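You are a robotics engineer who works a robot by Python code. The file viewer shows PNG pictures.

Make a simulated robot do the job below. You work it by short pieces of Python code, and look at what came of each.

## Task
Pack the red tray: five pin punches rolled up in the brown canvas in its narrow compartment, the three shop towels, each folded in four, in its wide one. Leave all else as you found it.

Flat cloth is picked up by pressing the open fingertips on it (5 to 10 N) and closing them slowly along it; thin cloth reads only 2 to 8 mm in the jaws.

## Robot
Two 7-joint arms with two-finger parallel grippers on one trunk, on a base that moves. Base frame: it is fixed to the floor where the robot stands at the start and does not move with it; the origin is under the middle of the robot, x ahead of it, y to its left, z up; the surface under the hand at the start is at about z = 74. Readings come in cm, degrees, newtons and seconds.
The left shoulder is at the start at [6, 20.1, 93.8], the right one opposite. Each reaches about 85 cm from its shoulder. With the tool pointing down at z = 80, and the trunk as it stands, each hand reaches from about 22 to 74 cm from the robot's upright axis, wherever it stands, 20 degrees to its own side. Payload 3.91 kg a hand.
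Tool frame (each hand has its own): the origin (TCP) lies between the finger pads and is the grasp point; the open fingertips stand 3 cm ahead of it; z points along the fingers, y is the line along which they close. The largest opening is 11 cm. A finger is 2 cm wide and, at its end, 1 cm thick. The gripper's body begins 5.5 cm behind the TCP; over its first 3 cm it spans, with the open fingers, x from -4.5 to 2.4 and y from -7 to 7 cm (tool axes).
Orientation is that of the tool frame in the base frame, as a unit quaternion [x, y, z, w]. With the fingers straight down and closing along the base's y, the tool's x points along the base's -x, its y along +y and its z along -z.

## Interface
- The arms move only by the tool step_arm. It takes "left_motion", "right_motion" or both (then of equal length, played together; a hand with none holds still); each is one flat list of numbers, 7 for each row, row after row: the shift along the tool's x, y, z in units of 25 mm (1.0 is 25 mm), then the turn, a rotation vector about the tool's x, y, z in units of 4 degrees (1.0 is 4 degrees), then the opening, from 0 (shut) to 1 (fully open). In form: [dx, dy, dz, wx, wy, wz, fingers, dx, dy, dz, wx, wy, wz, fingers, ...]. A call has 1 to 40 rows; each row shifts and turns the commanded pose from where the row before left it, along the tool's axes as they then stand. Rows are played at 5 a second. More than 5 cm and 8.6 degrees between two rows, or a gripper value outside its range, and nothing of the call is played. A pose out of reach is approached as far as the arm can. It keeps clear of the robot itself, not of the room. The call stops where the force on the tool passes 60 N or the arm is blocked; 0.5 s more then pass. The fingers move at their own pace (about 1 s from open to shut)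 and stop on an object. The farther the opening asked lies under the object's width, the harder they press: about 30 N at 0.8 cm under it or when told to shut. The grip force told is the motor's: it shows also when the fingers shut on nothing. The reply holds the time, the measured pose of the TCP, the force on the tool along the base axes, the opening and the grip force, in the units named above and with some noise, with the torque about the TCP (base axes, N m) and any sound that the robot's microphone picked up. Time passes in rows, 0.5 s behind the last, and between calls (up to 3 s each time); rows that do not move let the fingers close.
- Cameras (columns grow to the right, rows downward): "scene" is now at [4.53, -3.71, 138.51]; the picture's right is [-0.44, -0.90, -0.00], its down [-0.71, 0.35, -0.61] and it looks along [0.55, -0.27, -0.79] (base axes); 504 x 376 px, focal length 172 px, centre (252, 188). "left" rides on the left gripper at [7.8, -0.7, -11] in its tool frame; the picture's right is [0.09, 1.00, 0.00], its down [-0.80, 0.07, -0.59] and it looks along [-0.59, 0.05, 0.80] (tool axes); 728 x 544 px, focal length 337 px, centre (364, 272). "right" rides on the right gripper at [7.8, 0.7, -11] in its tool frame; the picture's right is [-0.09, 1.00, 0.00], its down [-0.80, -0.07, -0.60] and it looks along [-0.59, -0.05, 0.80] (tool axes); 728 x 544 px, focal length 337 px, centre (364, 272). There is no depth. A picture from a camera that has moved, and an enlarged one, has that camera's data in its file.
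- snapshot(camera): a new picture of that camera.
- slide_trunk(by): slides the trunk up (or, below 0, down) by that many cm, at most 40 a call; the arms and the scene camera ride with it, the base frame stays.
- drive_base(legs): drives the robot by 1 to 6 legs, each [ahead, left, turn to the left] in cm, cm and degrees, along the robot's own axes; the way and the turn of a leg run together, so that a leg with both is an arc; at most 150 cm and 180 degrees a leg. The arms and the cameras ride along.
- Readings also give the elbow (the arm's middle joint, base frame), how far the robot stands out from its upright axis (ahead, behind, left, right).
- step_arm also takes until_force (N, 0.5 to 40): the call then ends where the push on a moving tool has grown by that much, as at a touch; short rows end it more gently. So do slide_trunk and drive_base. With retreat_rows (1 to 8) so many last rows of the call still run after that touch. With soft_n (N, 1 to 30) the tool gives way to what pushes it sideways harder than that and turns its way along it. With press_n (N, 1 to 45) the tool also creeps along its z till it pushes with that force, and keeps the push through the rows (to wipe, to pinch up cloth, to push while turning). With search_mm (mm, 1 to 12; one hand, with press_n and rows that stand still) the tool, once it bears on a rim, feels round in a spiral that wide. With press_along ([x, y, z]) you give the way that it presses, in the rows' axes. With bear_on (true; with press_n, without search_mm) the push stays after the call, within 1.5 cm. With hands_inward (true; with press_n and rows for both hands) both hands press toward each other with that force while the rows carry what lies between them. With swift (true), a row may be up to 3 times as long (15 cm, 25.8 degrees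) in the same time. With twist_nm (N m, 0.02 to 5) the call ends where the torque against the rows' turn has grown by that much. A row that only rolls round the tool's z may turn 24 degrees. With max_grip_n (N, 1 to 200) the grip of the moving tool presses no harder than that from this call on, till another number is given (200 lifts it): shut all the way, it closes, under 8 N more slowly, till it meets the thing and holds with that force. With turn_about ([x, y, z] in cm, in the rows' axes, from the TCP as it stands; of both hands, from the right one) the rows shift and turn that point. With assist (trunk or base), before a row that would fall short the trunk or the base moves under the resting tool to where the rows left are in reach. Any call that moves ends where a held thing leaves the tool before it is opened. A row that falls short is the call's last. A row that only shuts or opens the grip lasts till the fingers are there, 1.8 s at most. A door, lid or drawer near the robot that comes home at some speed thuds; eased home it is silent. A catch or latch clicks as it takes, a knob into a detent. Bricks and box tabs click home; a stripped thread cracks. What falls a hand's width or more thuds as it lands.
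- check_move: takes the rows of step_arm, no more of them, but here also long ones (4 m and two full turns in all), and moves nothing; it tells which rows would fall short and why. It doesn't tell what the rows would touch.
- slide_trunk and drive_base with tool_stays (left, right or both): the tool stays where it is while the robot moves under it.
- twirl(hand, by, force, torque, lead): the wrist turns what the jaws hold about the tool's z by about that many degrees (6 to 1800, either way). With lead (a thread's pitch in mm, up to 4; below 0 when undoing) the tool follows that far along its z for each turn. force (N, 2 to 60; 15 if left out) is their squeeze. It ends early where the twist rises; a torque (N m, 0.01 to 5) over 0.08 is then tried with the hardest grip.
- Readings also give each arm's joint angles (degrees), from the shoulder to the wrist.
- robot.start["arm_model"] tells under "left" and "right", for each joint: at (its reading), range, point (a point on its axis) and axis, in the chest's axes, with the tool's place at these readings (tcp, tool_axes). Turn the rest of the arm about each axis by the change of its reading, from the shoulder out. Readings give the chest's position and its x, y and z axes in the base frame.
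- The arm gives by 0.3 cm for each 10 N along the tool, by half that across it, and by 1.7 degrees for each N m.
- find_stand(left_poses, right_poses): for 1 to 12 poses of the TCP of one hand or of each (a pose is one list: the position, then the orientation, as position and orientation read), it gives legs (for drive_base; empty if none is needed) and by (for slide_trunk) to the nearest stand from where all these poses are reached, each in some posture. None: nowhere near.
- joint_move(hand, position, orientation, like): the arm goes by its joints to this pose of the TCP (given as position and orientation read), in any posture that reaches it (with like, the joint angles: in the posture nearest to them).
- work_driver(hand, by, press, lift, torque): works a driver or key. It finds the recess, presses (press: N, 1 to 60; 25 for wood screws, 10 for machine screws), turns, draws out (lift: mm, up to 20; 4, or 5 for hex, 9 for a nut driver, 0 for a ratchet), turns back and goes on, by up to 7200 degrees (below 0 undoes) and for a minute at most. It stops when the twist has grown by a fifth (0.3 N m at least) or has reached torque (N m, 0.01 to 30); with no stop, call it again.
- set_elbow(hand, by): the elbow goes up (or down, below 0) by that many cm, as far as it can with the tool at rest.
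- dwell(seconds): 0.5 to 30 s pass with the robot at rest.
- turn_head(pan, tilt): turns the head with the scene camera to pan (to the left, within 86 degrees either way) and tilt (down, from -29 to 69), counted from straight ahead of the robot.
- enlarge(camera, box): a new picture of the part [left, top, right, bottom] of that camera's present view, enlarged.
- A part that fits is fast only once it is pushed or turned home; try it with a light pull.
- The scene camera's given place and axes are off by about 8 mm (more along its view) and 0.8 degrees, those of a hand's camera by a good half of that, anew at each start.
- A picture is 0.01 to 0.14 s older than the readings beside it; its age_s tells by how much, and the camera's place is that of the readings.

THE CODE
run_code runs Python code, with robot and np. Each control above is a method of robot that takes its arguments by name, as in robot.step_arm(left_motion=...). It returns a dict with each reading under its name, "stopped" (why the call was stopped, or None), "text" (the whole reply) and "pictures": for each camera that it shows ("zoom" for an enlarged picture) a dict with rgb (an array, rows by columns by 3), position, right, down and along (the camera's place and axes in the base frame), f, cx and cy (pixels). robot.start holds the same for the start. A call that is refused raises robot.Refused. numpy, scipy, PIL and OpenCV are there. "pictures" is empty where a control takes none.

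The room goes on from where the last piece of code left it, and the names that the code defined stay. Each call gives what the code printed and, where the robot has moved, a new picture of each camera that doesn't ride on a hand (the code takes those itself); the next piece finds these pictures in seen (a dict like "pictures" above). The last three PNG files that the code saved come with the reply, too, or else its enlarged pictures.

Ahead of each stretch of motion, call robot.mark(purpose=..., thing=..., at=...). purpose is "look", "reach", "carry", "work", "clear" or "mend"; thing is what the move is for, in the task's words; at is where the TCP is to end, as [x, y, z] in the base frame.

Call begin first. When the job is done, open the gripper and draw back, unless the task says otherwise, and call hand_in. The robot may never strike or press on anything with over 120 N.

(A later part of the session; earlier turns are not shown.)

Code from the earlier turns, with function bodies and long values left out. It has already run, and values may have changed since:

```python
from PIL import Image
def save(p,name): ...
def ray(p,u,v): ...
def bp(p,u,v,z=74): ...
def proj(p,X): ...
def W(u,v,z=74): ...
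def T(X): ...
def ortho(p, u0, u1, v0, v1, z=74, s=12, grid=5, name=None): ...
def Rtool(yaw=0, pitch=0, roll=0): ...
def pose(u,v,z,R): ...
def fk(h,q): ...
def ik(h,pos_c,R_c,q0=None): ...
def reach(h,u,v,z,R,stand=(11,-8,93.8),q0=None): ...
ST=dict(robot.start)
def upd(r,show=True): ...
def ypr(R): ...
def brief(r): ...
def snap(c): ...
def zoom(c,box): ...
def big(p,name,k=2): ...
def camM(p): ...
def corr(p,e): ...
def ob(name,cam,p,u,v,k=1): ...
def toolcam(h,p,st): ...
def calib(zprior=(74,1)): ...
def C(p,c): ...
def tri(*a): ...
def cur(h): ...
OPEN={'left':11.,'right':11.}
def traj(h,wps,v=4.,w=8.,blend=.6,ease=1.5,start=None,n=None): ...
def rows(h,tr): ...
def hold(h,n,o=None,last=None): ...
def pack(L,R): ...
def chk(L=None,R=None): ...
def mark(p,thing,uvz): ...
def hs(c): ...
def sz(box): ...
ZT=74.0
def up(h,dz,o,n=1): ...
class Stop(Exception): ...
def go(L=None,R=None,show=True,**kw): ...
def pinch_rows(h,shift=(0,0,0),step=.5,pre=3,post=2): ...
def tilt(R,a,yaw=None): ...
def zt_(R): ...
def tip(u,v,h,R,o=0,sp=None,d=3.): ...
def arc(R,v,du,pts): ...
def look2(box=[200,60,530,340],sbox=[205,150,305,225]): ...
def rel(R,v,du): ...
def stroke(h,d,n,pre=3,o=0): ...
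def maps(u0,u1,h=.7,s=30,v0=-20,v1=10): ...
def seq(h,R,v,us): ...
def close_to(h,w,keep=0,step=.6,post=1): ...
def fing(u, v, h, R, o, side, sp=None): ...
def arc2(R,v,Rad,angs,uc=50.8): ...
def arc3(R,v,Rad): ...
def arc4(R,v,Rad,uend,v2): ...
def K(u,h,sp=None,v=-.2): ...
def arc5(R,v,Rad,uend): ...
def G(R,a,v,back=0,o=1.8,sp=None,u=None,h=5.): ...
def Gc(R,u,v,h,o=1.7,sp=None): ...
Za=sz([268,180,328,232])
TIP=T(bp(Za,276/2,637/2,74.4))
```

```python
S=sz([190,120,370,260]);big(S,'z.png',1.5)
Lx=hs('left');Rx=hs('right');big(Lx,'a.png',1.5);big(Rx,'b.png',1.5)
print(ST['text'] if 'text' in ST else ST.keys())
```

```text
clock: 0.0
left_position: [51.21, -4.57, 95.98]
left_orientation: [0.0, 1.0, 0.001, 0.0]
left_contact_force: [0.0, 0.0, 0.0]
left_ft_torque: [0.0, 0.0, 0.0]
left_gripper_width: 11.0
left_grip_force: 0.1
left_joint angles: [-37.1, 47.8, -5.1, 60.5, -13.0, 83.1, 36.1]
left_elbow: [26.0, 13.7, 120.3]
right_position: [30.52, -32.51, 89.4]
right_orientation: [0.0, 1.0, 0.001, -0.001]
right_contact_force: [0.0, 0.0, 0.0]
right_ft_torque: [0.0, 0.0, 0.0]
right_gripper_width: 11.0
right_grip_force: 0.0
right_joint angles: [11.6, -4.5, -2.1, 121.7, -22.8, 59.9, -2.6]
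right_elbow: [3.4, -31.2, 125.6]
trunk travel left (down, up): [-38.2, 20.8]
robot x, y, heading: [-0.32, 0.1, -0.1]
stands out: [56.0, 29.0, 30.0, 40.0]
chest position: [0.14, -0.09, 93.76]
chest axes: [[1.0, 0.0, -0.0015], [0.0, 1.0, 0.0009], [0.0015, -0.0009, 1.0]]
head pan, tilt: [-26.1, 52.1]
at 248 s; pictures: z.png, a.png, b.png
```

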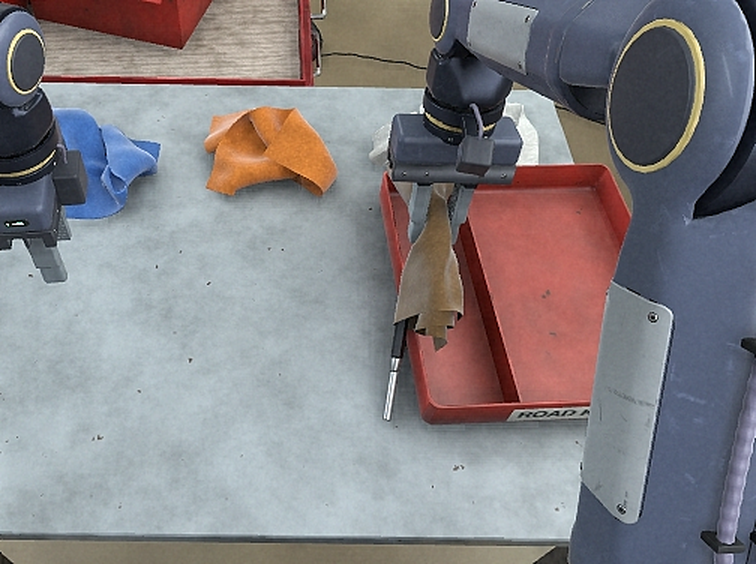

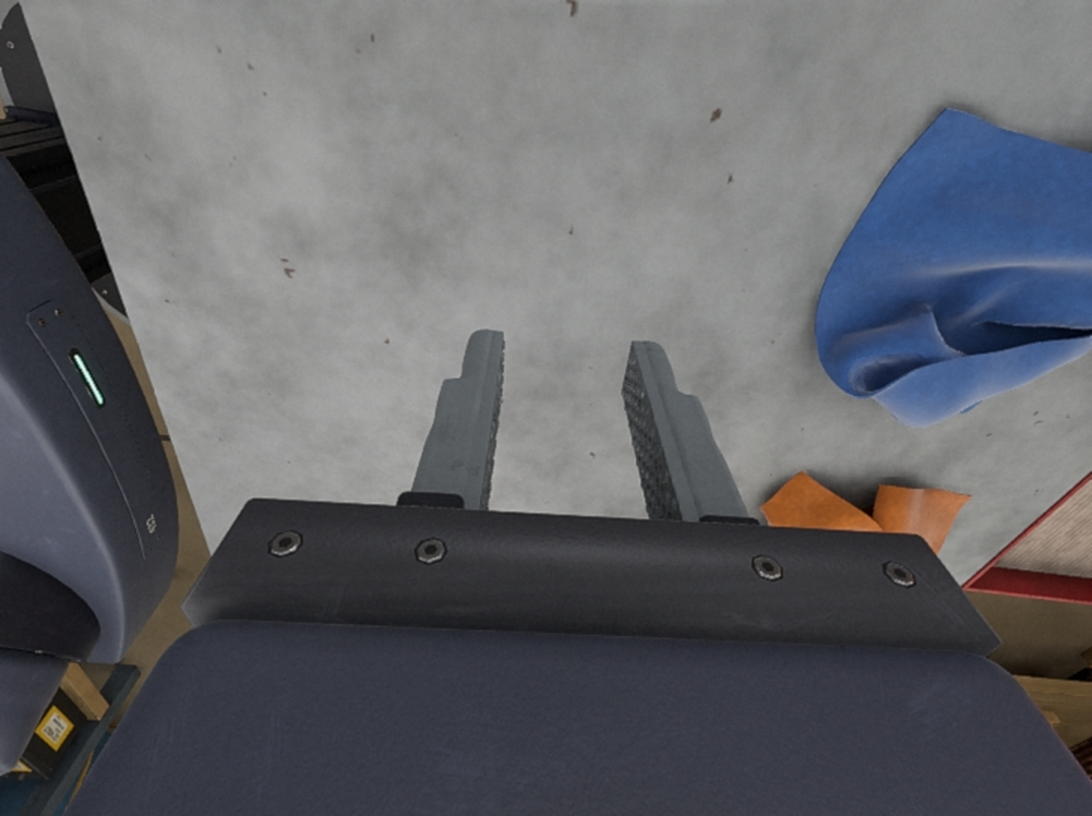

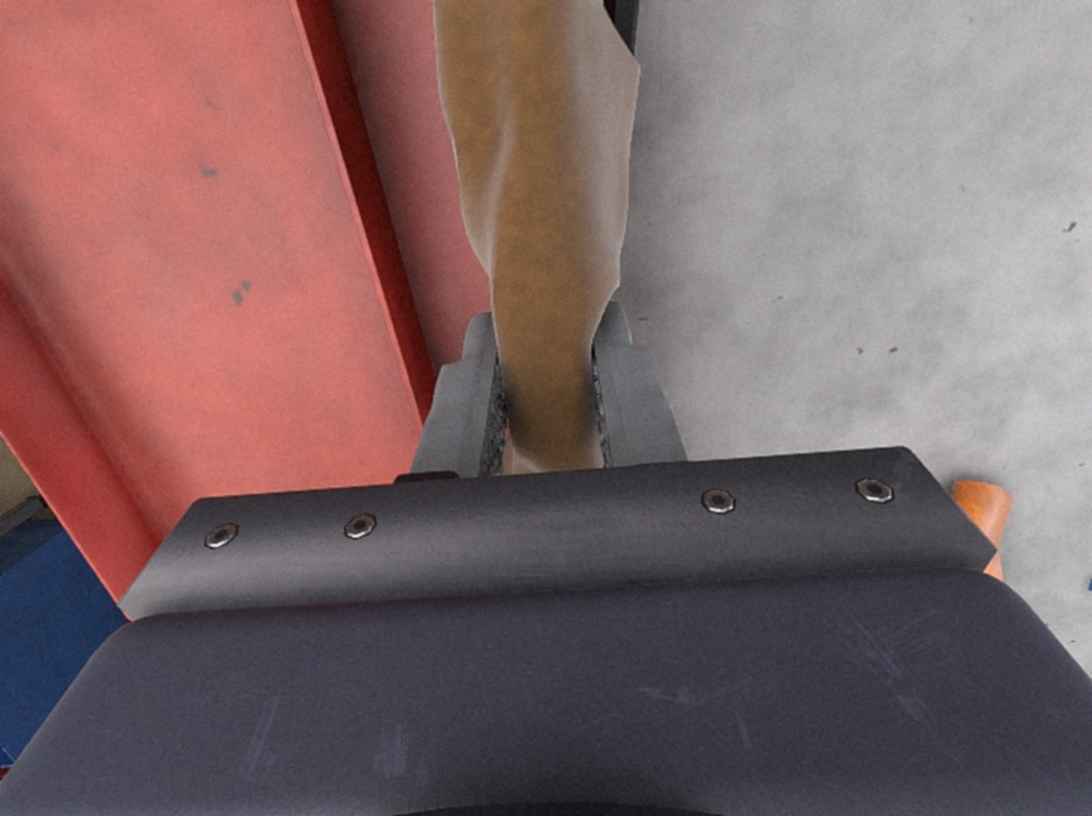

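```python
tipP=np.array([44.2,-20.2])
def sw(a,rho,z,yaw,pitch):
    p=tipP+rho*np.array([np.cos(np.radians(a)),np.sin(np.radians(a))])
    return (np.array([p[0],p[1],z]),Rtool(yaw,pitch),1.7)
wps=[sw(-5,17.4,85.9,9,-11),sw(10,17.3,85.3,22,-9),sw(26,17.3,82.5,35,-5),sw(42,17.4,78.9,48.5,0)]
Rt=traj('right',wps,v=2.0,w=5)
chk(None,Rt)
mark('mend','canvas roll with the slipped pin punch',wps[-1][0])
go(None,Rt)
S=sz([190,140,330,245]);big(S,'z.png',1.5)
Lx=hs('left');Rx=hs('right');big(Lx,'a.png',1.2);big(Rx,'b.png',1.2)
```

```text
12 rows: every row is in reach
t=251.5 stop=None
 left: uvz=[55.8  11.75 88.18] z=[-0. -0. -1.] y=[ 1.    0.09 -0.  ] F=[0.6 0.4 0.4] w=3.92 g=0.0 q=[-11, 23, -3, 100, -21, 61, -66]
 right: uvz=[57.08 -8.52 78.83] z=[ 0.   -0.01 -1.  ] y=[-0.75  0.66 -0.  ] F=[ 0.5  0.2 -2.7] w=2.44 g=22.9 q=[-36, 48, -13, 93, -11, 49, -14] 
  ["right joints allow a turn about the tool's z of: [240.0, -190.0]"] chest z 93.74
at 252 s; pictures: scene, z.png, a.png, b.png
```

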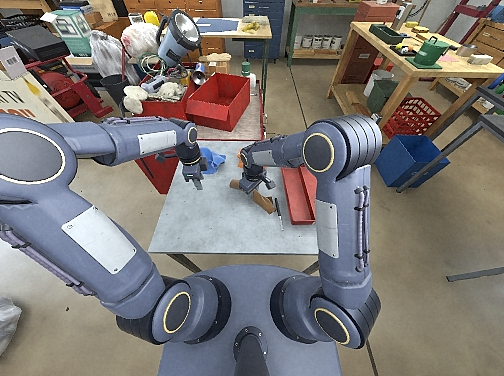

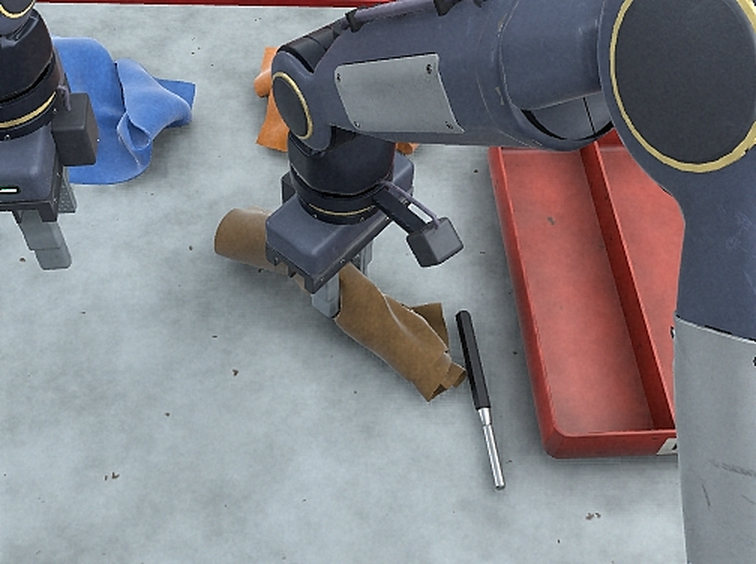

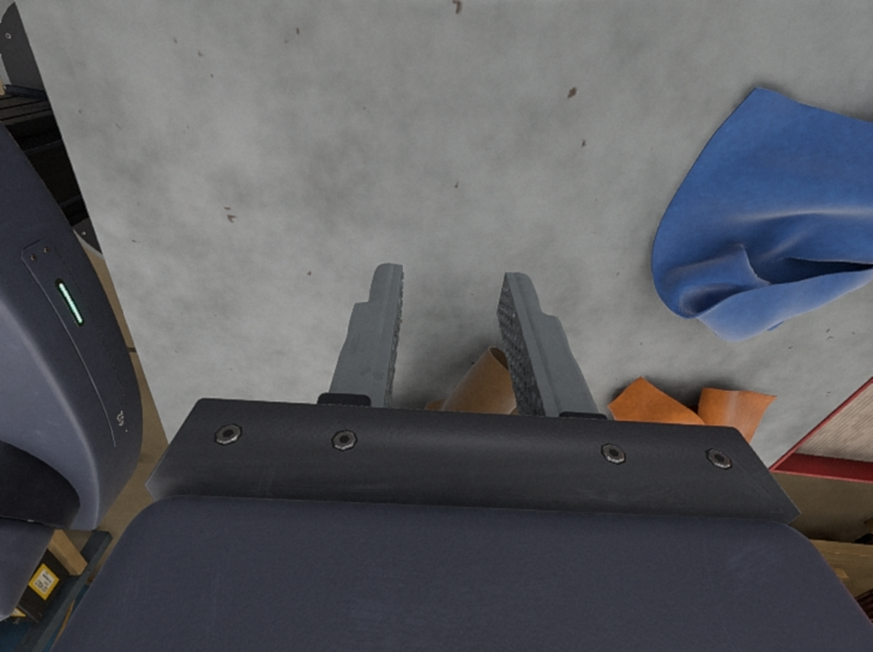

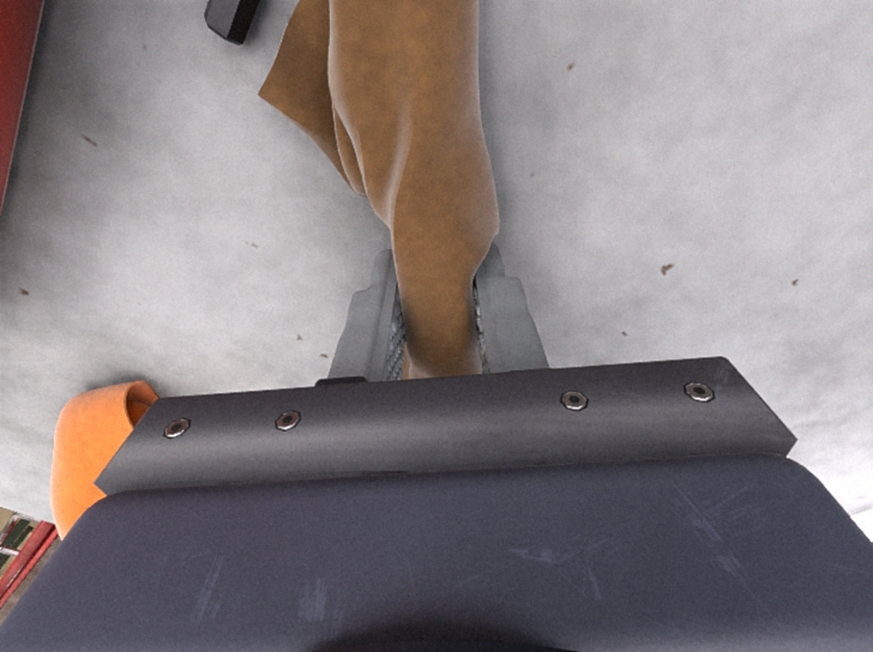

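```python
S=sz([240,170,300,235]);big(S,'z.png',2)
S2=sz([220,160,300,240]);ortho(S2,38,70,-28,4,z=ZT+1,s=30,grid=2,name='a.png')
big(zoom('right',[180,0,480,260]),'b.png',1.4)
```

```text
at 252 s; pictures: z.png, a.png, b.png
```

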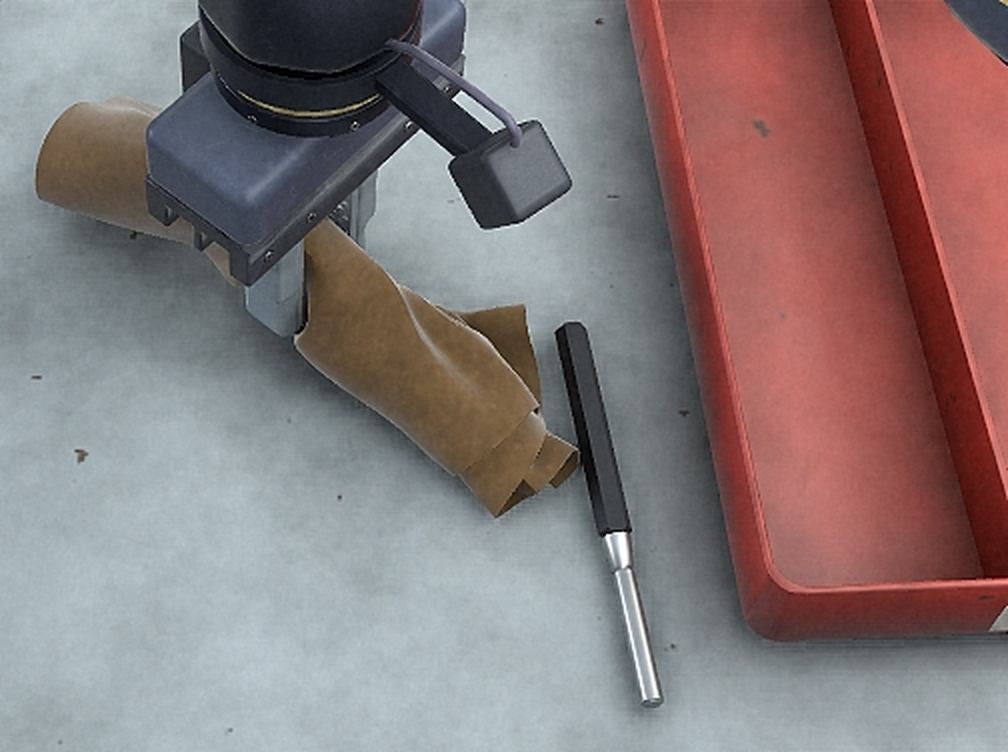

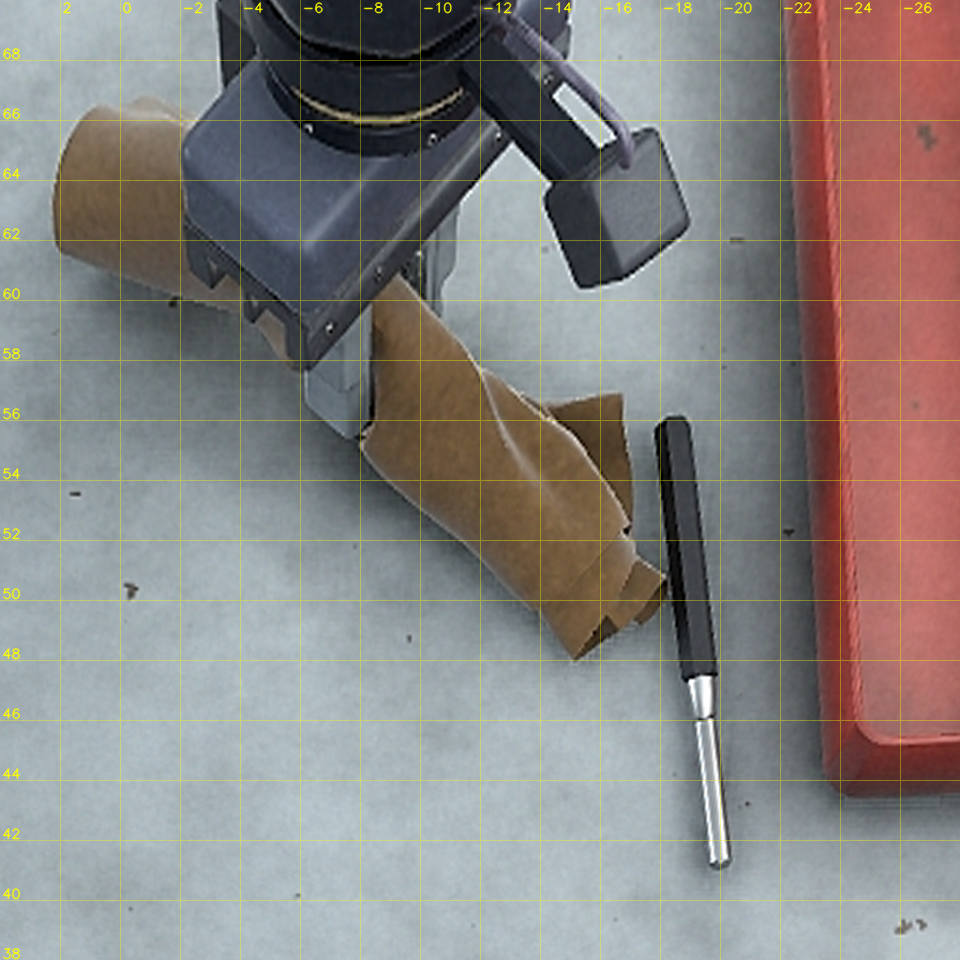

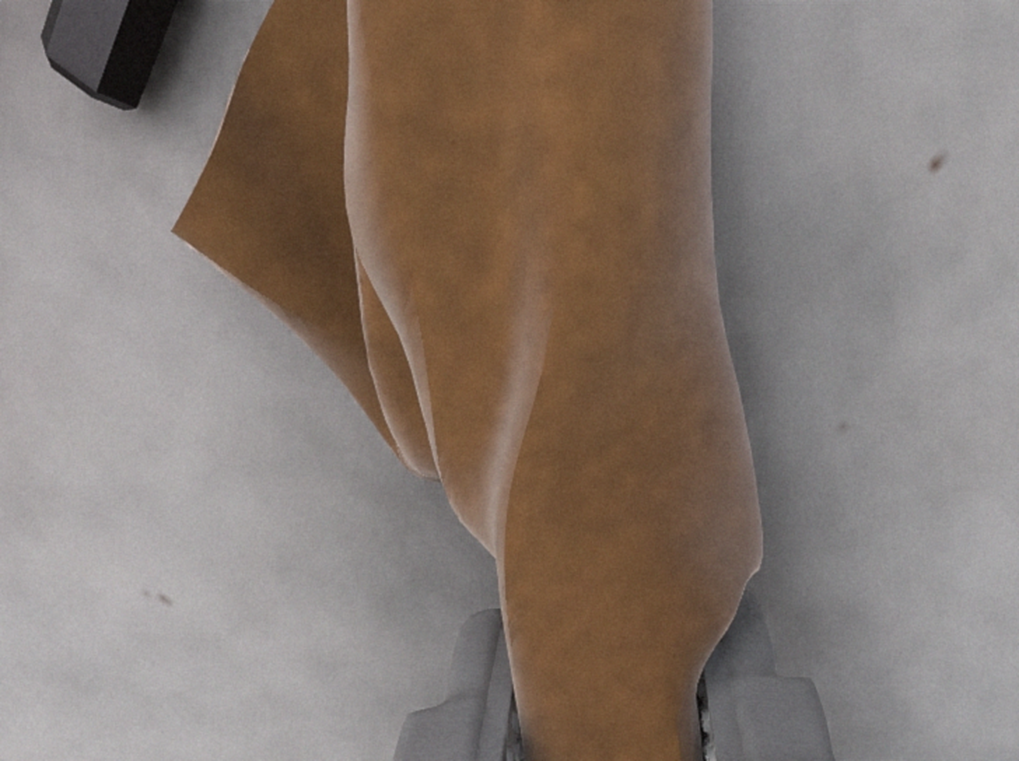

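```python
for yaw,pit in [(-118,40),(-112,40),(-105,40),(-112,32)]:
    Rv=Rtool(yaw,pit)
    cam=np.array([63.5,1.5,0])+20*np.array([np.cos(np.radians(62)),np.sin(np.radians(62)),0]);cam[2]=84.0
    p=cam-T(Rv.apply([7.8,-.7,-11]))
    Lt=traj('left',[(p+[-2,4,4],Rtool(yaw+5,pit-10),9),(p,Rv,10)],v=3.5,w=7)
    print(yaw,pit,p.round(1));chk(Lt,None)
    print(reach('left',*p,Rv))
ortho(C(robot.start['pictures']['scene'],'scene') if 'pictures' in robot.start else S,30,96,-50,32,s=12,name='a.png')
```

```text
-118 40 [67.4  7.3 80.6]
10 rows: every row is in reach
(array([  20.1648823 ,   62.07051342,   33.45177773,   56.88428788,
        -12.980638  ,   84.63737248, -109.48170228]), np.float64(0.00205478844544591))
-112 40 [68.7  6.8 80.6]
9 rows: every row is in reach
(array([  20.22402691,   62.09804686,   33.49242312,   56.78556522,
        -11.87737786,   81.05341939, -105.07134885]), np.float64(0.002052310995754708))
-105 40 [70.2  6.4 80.6]
8 rows: every row is in reach
(array([ 20.2919428 ,  62.10695794,  33.509414  ,  56.70492505,
       -10.90954608,  76.75855199, -99.9616564 ]), np.float64(0.00206291836601935))
-112 32 [68.9  7.4 78.8]
8 rows: every row is in reach
(array([  18.18290176,   60.72678932,   30.34788197,   59.7197949 ,
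        -16.74107804,   76.27347212, -103.48287544]), np.float64(0.00209304120097573))
at 252 s; pictures: scene, a.png
```

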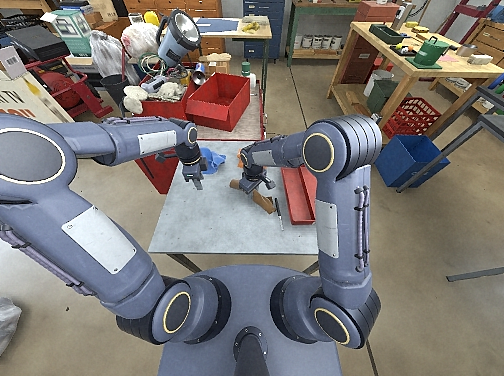

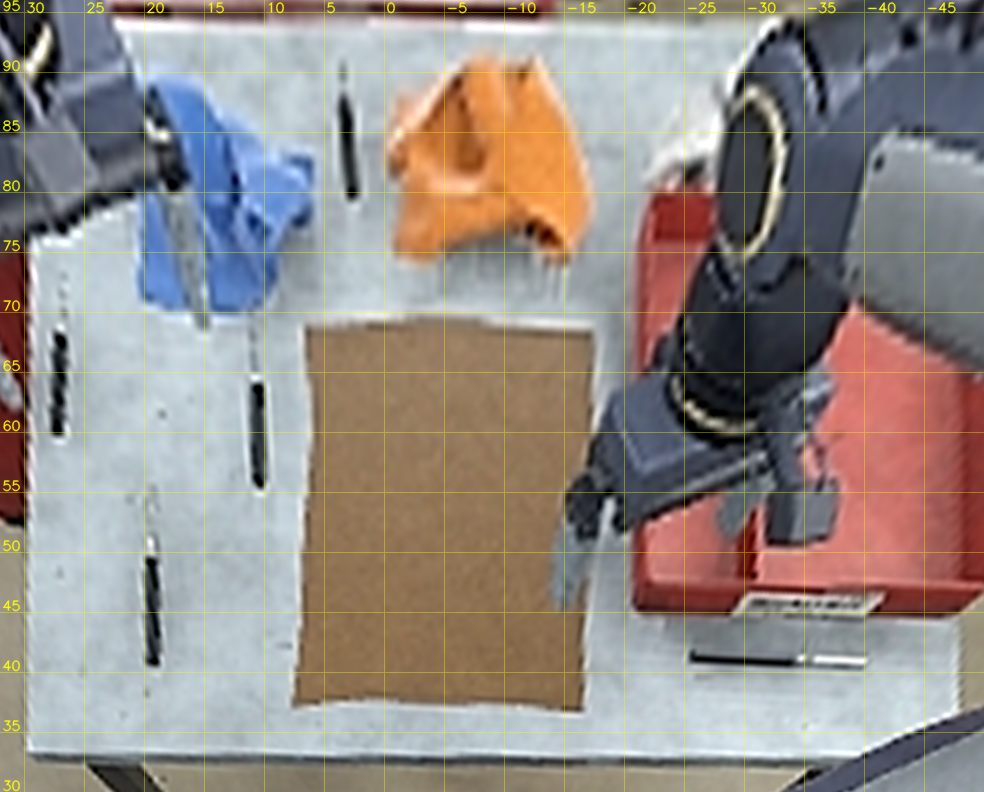

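```python
Rv=Rtool(-116,40)
cam=np.array([63.5,1.5,0])+20*np.array([np.cos(np.radians(62)),np.sin(np.radians(62)),0]);cam[2]=84.0
p=cam-T(Rv.apply([7.8,-.7,-11]))
Lt=traj('left',[(p+[-2,3,4],Rtool(-110,30),8),(p,Rv,9)],v=3.5,w=7)
mark('look','open end of the canvas roll',p)
go(Lt,None)
Lx=hs('left');big(Lx,'a.png',1.2)
print(proj(Lx,W(63.5,1.5,76)))
q=proj(Lx,W(63.5,1.5,76));Z=zoom('left',[q[0]-80,q[1]-70,q[0]+80,q[1]+60]);Image.fromarray(Z['rgb'][::-1,::-1]).save('b.png')
```

```text
t=254.4 stop=None
 left: uvz=[67.82  7.24 80.57] z=[-0.28 -0.58 -0.77] y=[ 0.9  -0.44 -0.  ] F=[ 0.4 -0.1  0.7] w=9.12 g=0.0 q=[12, 58, 15, 57, 3, 82, -116]
 right: uvz=[57.08 -8.58 78.8 ] z=[ 0.   -0.01 -1.  ] y=[-0.75  0.66 -0.  ] F=[ 0.4  0.3 -2.8] w=2.44 g=22.5 q=[-36, 48, -13, 93, -11, 49, -14] 
  ["left joints allow a turn about the tool's z of: [70.0, -310.0]"] chest z 93.74
[346.55580074 229.7490781 ]
at 255 s; pictures: scene, a.png, b.png
```

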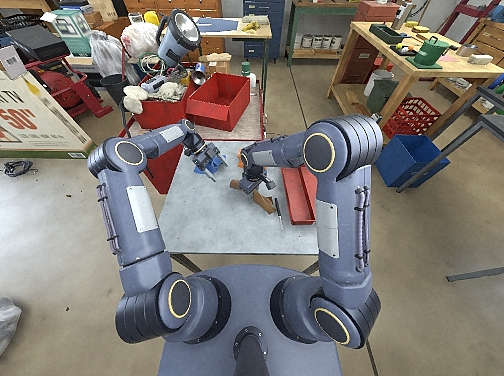

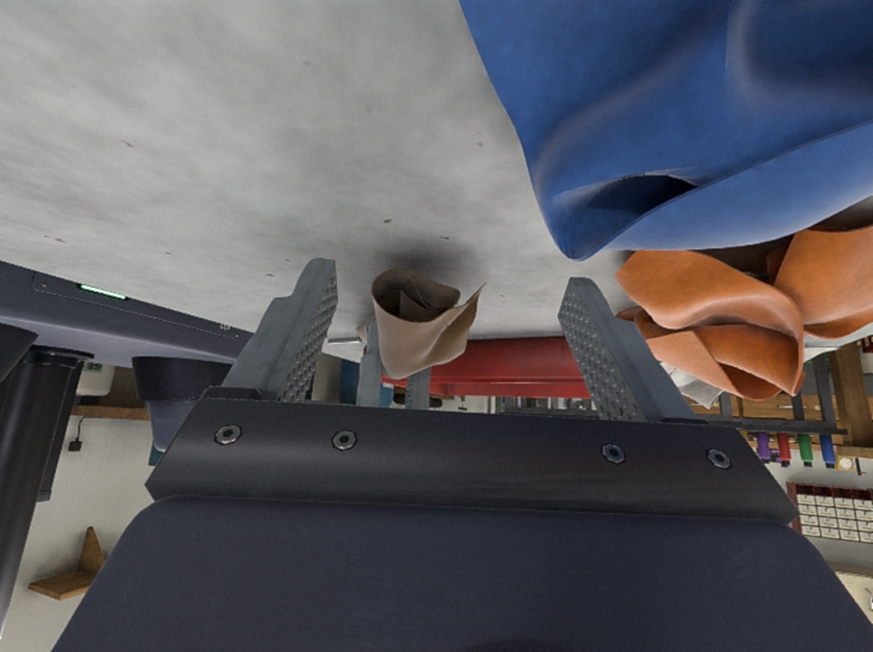

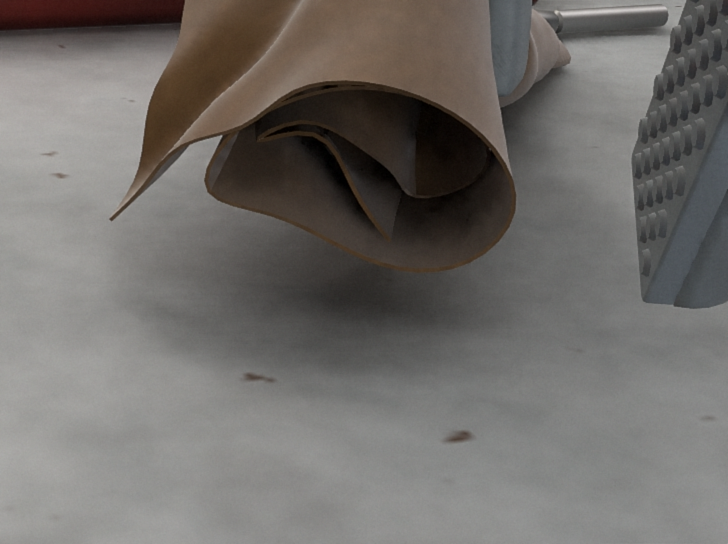

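```python
Z=C(zoom('left',[295,215,415,305]),'left')
ims=[zoom('left',[295,215,415,305])['rgb'].astype(float) for i in range(6)]
im=np.mean(ims,0)[::-1,::-1]
g=np.clip((im/170)**.55*255,0,255).astype(np.uint8)
Image.fromarray(g).resize((g.shape[1]*3//2,g.shape[0]*3//2),Image.LANCZOS).save('b.png')
Z2=zoom('left',[250,200,450,340]);Image.fromarray(Z2['rgb'][::-1,::-1]).save('a.png')
print(Z['rgb'].shape,Z['f'],T(Z['position']))
```

```text
(544, 728, 3) 2036.8 [72.55976797 19.9757953  83.74717596]
at 255 s; pictures: b.png, a.png
```

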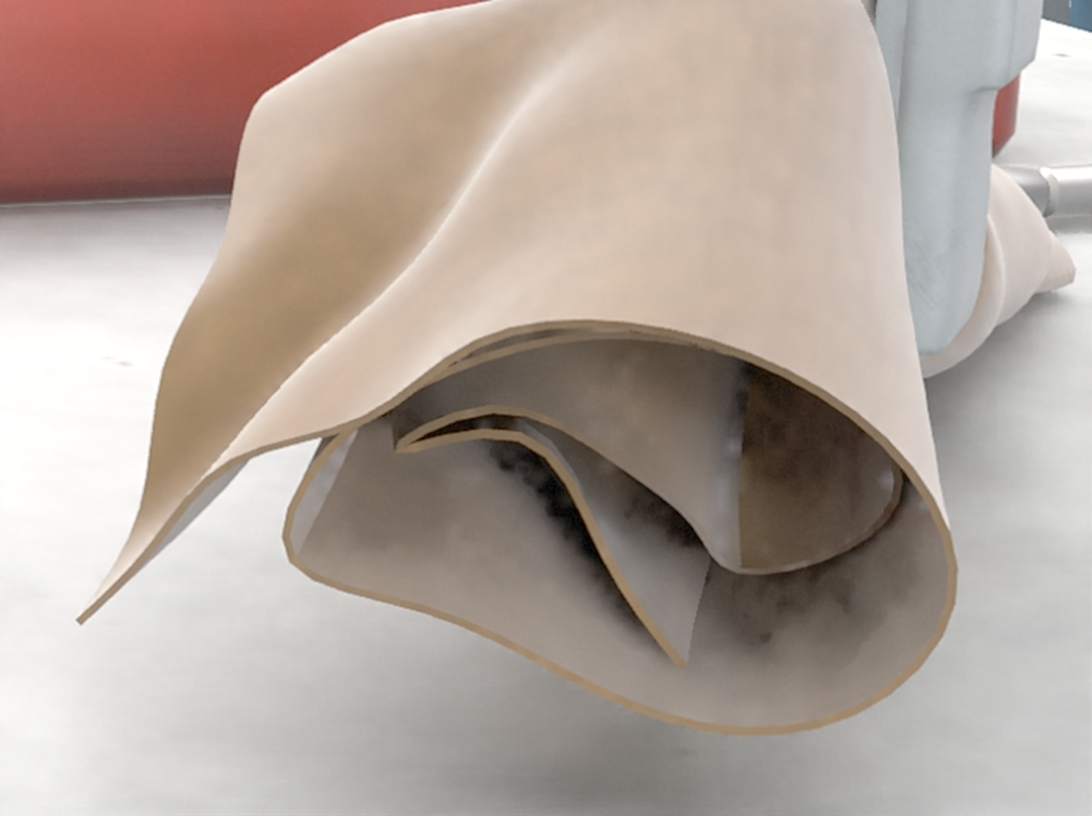

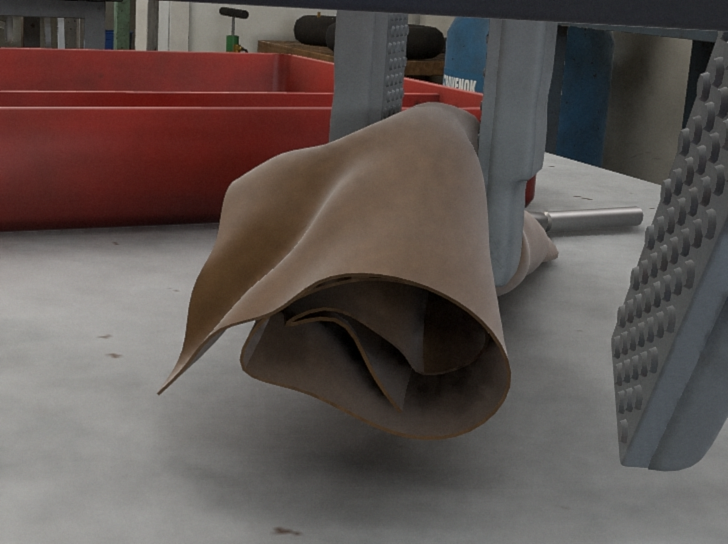

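```python
pR,RRc=cur('right')
Rv=Rtool(-122,53)
cam=np.array([63.8,0.8,0])+20*np.array([np.cos(np.radians(56)),np.sin(np.radians(56)),0]);cam[2]=84.2
p=cam-T(Rv.apply([7.8,-.7,-11]))
print(p)
Rt=traj('right',[(np.array([57.1,-8.55,86.8]),RRc,1.7)],v=1.6)
Lt=traj('left',[(p,Rv,9)],n=len(Rt))
chk(Lt,Rt)
mark('mend','canvas roll',[57.1,-8.55,86.8])
go(Lt,Rt)
Lx=hs('left');big(Lx,'a.png',1.2)
def lookmouth(X,name='b.png',hw=60,gam=.55):
    Lx=hs('left');q=proj(Lx,W(*X));box=[q[0]-hw,q[1]-hw*.75,q[0]+hw,q[1]+hw*.75]
    Z=C(zoom('left',box),'left')
    im=np.mean([zoom('left',box)['rgb'].astype(float) for i in range(5)],0)[::-1,::-1]
    g=np.clip((im/170)**gam*255,0,255).astype(np.uint8)
    Image.fromarray(g).resize((g.shape[1]*3//2,g.shape[0]*3//2),Image.LANCZOS).save(name);return Z
Z=lookmouth((63.8,.8,84))
big(sz([225,155,305,230]),'z.png',1.5)
```

```text
[68.43463166  5.57884234 83.80939172]
7 rows: every row is in reach
t=257.0 stop=None
 left: uvz=[68.45  5.53 83.83] z=[-0.42 -0.67 -0.61] y=[ 0.85 -0.53  0.  ] F=[0.9 0.6 0.3] w=9.12 g=0.1 q=[12, 66, 19, 43, 8, 99, -118]
 right: uvz=[57.15 -8.55 86.86] z=[ 0.   -0.01 -1.  ] y=[-0.75  0.66 -0.01] F=[ 0.4  0.7 -3.2] w=2.44 g=23.7 q=[-38, 41, -13, 89, -11, 61, -14] 
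  ["left joints allow a turn about the tool's z of: [60.0, -310.0]", "right joints allow a turn about the tool's z of: [240.0, -180.0]"] chest z 93.74
at 257 s; pictures: scene, a.png, b.png, z.png
```

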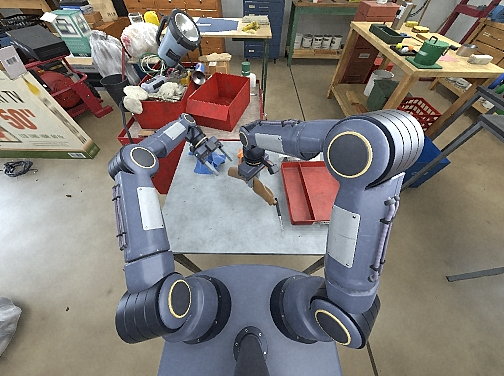

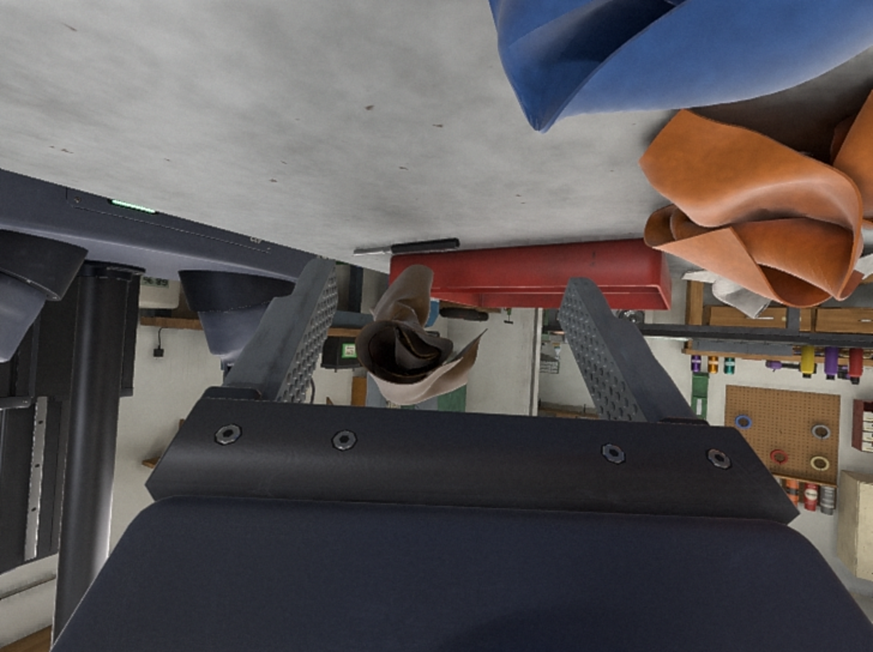

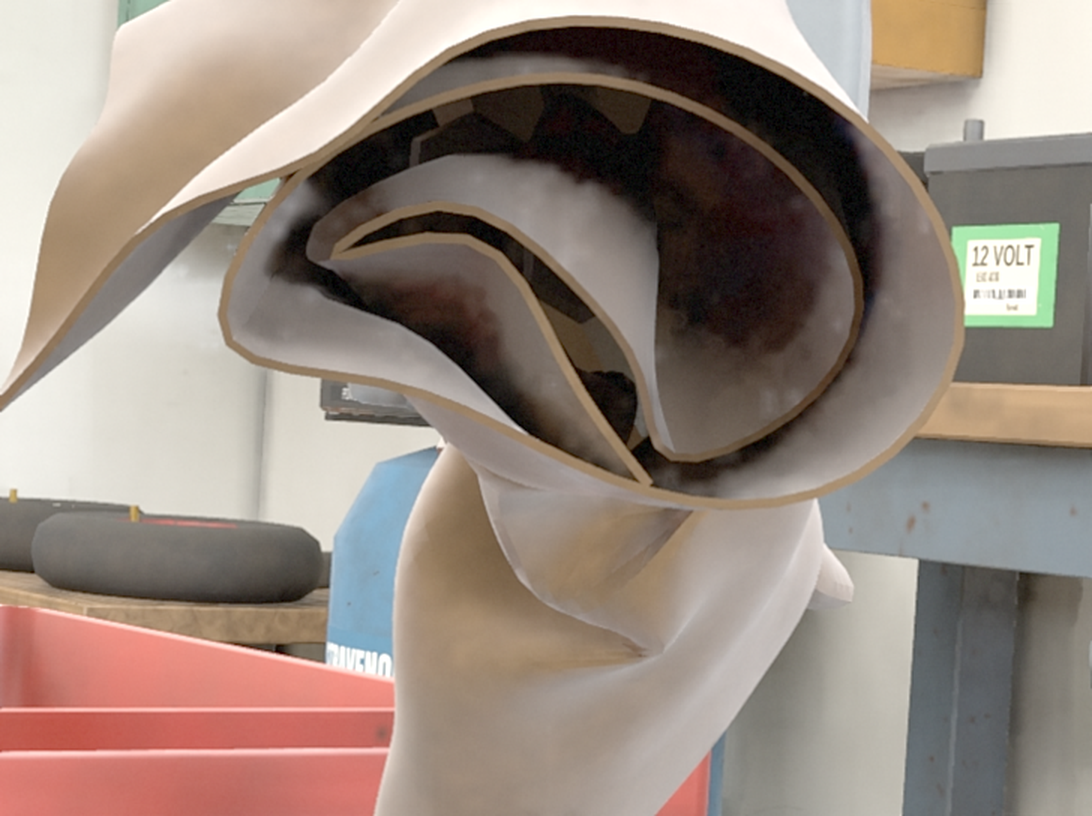

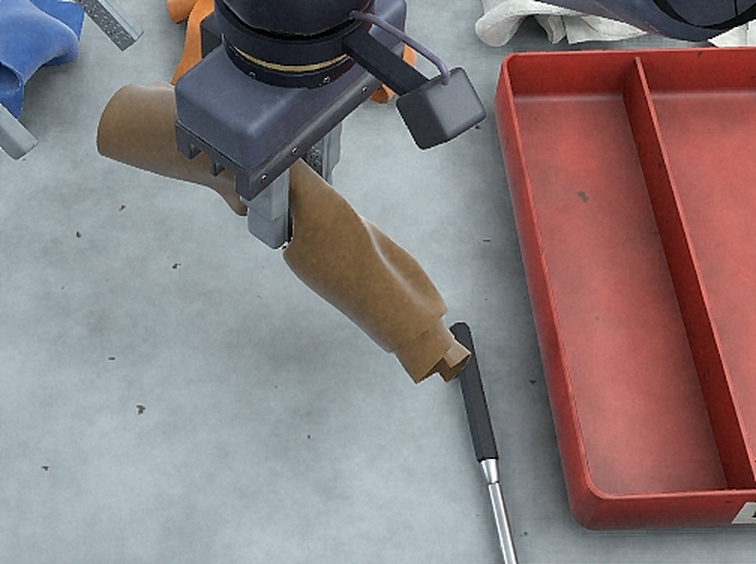

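```python
Sz=sz([225,155,305,230]);print(Sz['rgb'].shape)
def fl(x,y): return 728-x/1.5,544-y/1.5
print(tri((Z,*fl(962,330)),(Sz,100/1.5,152/1.5)))
print(tri((Z,*fl(600,20)),(Sz,122/1.5,88/1.5)))
Lx=hs('left')
Zp=C(zoom('left',[280,170,400,240]),'left');Image.fromarray(Zp['rgb']).save('a.png')
Sp=sz([262,190,297,235]);big(Sp,'z.png',2);print(Sp['rgb'].shape,Zp['rgb'].shape)
```

```text
(376, 504, 3)
(array([60.86,  1.71, 84.64]), np.float64(0.12))
(array([63.45,  0.63, 86.67]), np.float64(0.06))
(376, 504, 3) (544, 728, 3)
at 257 s; pictures: a.png, z.png
```

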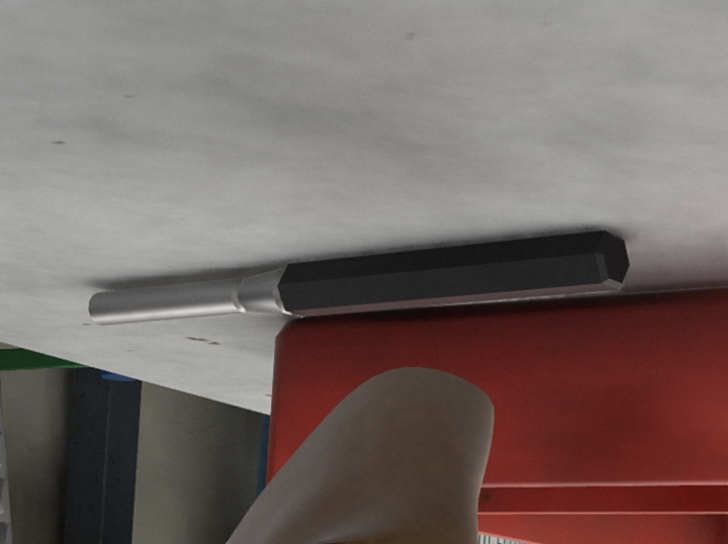

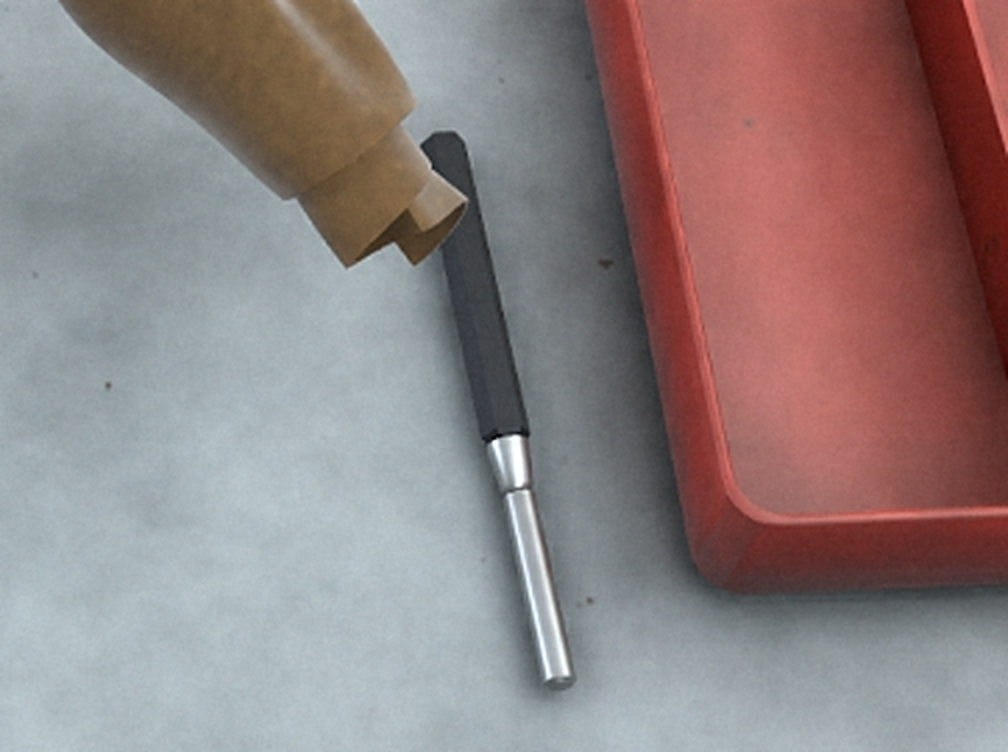

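```python
butt,e1=tri((Zp,616,260),(Sp,441/2,141/2));ptip,e2=tri((Zp,91,308),(Sp,559/2,683/2));print(butt,e1,ptip,e2,np.linalg.norm(butt-ptip))
pR,RRc=cur('right')
def inR(X):
    p,R=cur('right');return R.inv().apply(W(*(np.array(X)-p)))
# channel entry: ray through void centre at the depth of the rim
def atdist(p,x,y,d): return T(np.array(p['position'])+ray(p,x,y)*d)
dN=np.linalg.norm(W(60.86,1.71,84.64)-np.array(Z['position']));dT=np.linalg.norm(W(63.45,.63,86.67)-np.array(Z['position']));print(dN,dT)
for nm,xy,dd in [('void',(755,300),21.7),('inner floor',(700,455),21.7),('inner N',(858,290),21.7),('inner top',(700,120),21.5),('septum',(620,340),21.5),('outer floor',(720,505),21.5),('butt1',(470,150),25.5),('butt3',(590,130),25.5),('P2',(605,400),25.5)]:
    X=atdist(Z,*fl(*xy),dd);print(nm,X.round(2),inR(X).round(2))
dp=(ptip-butt)[:2];dp/=np.linalg.norm(dp);yawP=np.degrees(np.arctan2(dp[1],dp[0]));print(yawP)
RP=Rtool(yawP,35);g=butt[:2]+1.6*dp
park=(np.array([60,-37,89.]),Rtool(0),1.7)
Rt=traj('right',[(np.array([58,-20,89.]),Rtool(30),1.7),park],v=3.2,w=6)
pre=tip(g[0]+1.5,g[1]+.3,6.5,RP,4.5)
Lt=traj('left',[tip(64,2,12,Rtool(-135,42),7),tip(58,-13,10,Rtool(-165,35),5),pre],v=3.5,w=6)
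print(len(Rt),len(Lt))
Lt=hold('left',3)+Lt
chk(Lt,Rt)
print(reach('left',*tip(g[0],g[1],.67,RP)[0],RP))
```

```text
[ 56.3  -18.55  74.52] 0.14 [ 41.43 -20.13  74.51] 0.07 14.953708570117312
21.370918724361033 20.85112978722757
void [61.87  0.5  84.84] [-9.92  2.46  1.97]
inner floor [62.12  0.31 83.73] [-9.94  2.14  3.08]
inner N [61.31  0.94 84.95] [-9.87  3.16  1.86]
inner top [62.4   0.47 86.06] [-10.24   2.02   0.76]
septum [62.73  0.13 84.51] [-10.21   1.56   2.31]
outer floor [62.11  0.57 83.39] [-10.13   2.33   3.42]
butt1 [61.68 -3.84 86.1 ] [-6.53 -0.28  0.74]
butt3 [60.85 -3.31 86.32] [-6.38  0.69  0.52]
P2 [60.58 -3.25 84.09] [-6.25  0.94  2.74]
-173.93483942341854
11 12
15 rows: every row is in reach
(array([ -15.6917209 ,   80.11666225,   33.05219526,   49.00144879,
        -24.82939039,   94.79080844, -126.56562121]), np.float64(0.0024619760270155103))
at 257 s; pictures: scene
```

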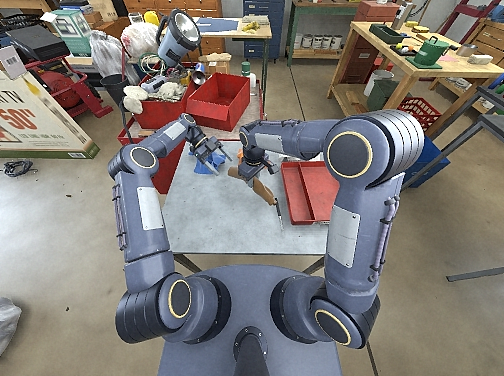

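```python
pre=tip(g[0]+1.0,g[1]+.2,4.5,RP,3.4)
Lt=hold('left',2)+traj('left',[tip(64,2,12,Rtool(-135,42),7),tip(58,-13,10,Rtool(-165,35),5),pre],v=3.5,w=6)
mark('mend','pin punch that slid out',pre[0])
go(Lt,Rt)
Lx=hs('left');big(Lx,'a.png',1.2)
Zl=C(zoom('left',[280,150,440,330]),'left');Image.fromarray(Zl['rgb']).save('b.png')
print(proj(Zl,W(*butt)),proj(Zl,W(*ptip)))
big(sz([245,150,345,235]),'z.png',1.5)
```

```text
t=261.4 stop=None
 left: uvz=[ 57.42 -18.44  80.98] z=[-0.57 -0.06 -0.82] y=[ 0.1  -0.99  0.  ] F=[0.7 0.3 0.9] w=3.32 g=0.1 q=[-21, 76, 22, 45, -13, 99, -131]
 right: uvz=[ 59.99 -37.1   88.81] z=[-0. -0. -1.] y=[ 0.  1. -0.] F=[ 0.3  0.  -2.8] w=2.4 g=22.3 q=[-17, 28, -31, 89, -7, 64, -7] 
  ["left joints allow a turn about the tool's z of: [50.0, -330.0]", "right joints allow a turn about the tool's z of: [230.0, -180.0]"] chest z 93.73
[416.43939929  31.91197854] [363.07313864 337.07788263]
at 263 s; pictures: scene, a.png, b.png, z.png
```

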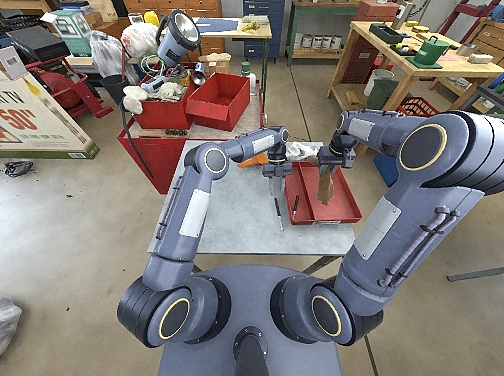

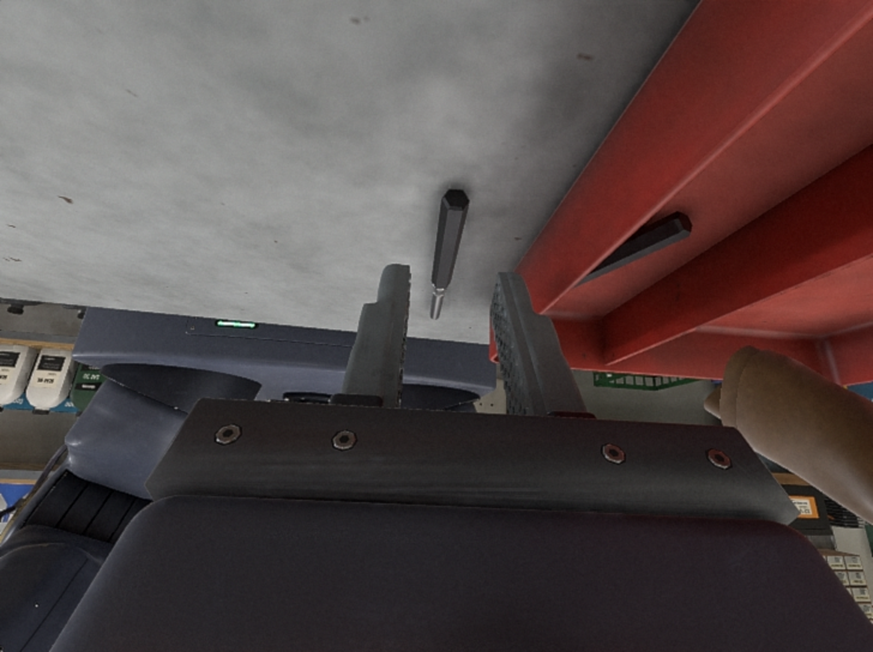

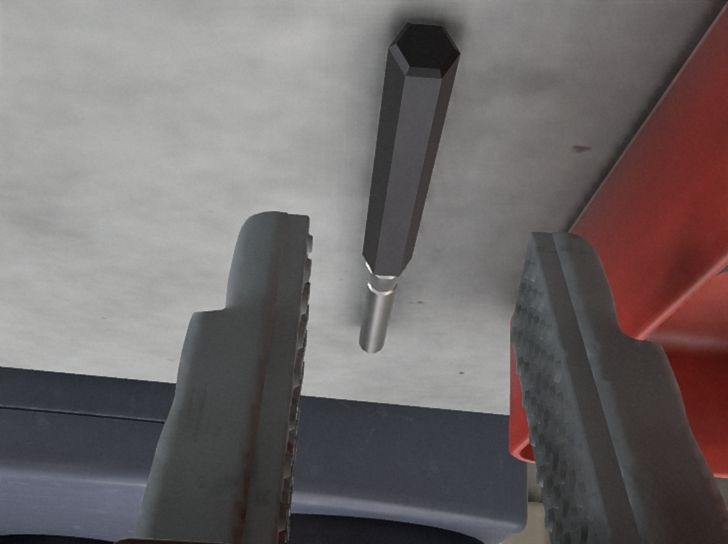

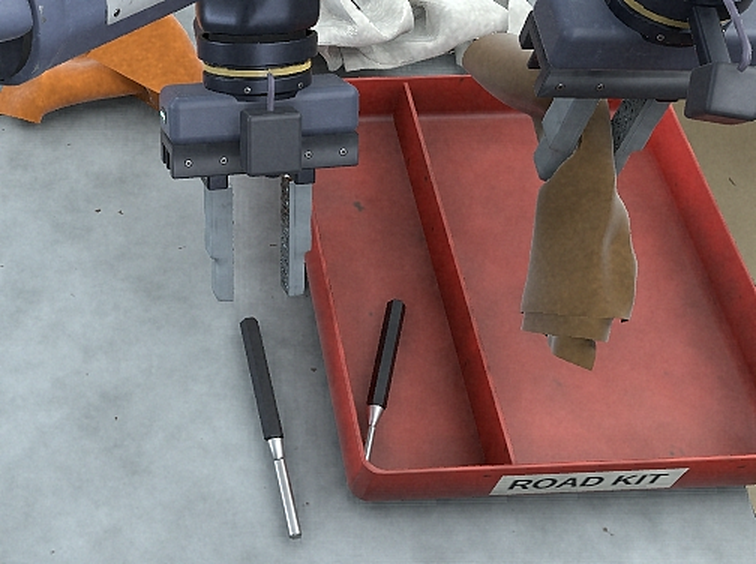

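```python
Z1=C(zoom('left',[560,250,728,440]),'left');Image.fromarray(np.clip((Z1['rgb'][::-1,::-1]/200.)**.7*255,0,255).astype(np.uint8)).save('a.png')
Rx=hs('right');big(Rx,'b.png',1.2)
Sr=sz([300,145,350,210]);big(Sr,'z.png',2)
print(bp(Zl,426,44,74.55),T(bp(Zl,426,44,74.55)),T(bp(Zl,371,343,74.55)))
```

```text
[ 44.13353499 -39.33420409  74.55      ] [ 56.06008312 -18.76740797  74.55      ] [ 41.0905321  -20.43462271  74.55      ]
at 263 s; pictures: a.png, b.png, z.png
```

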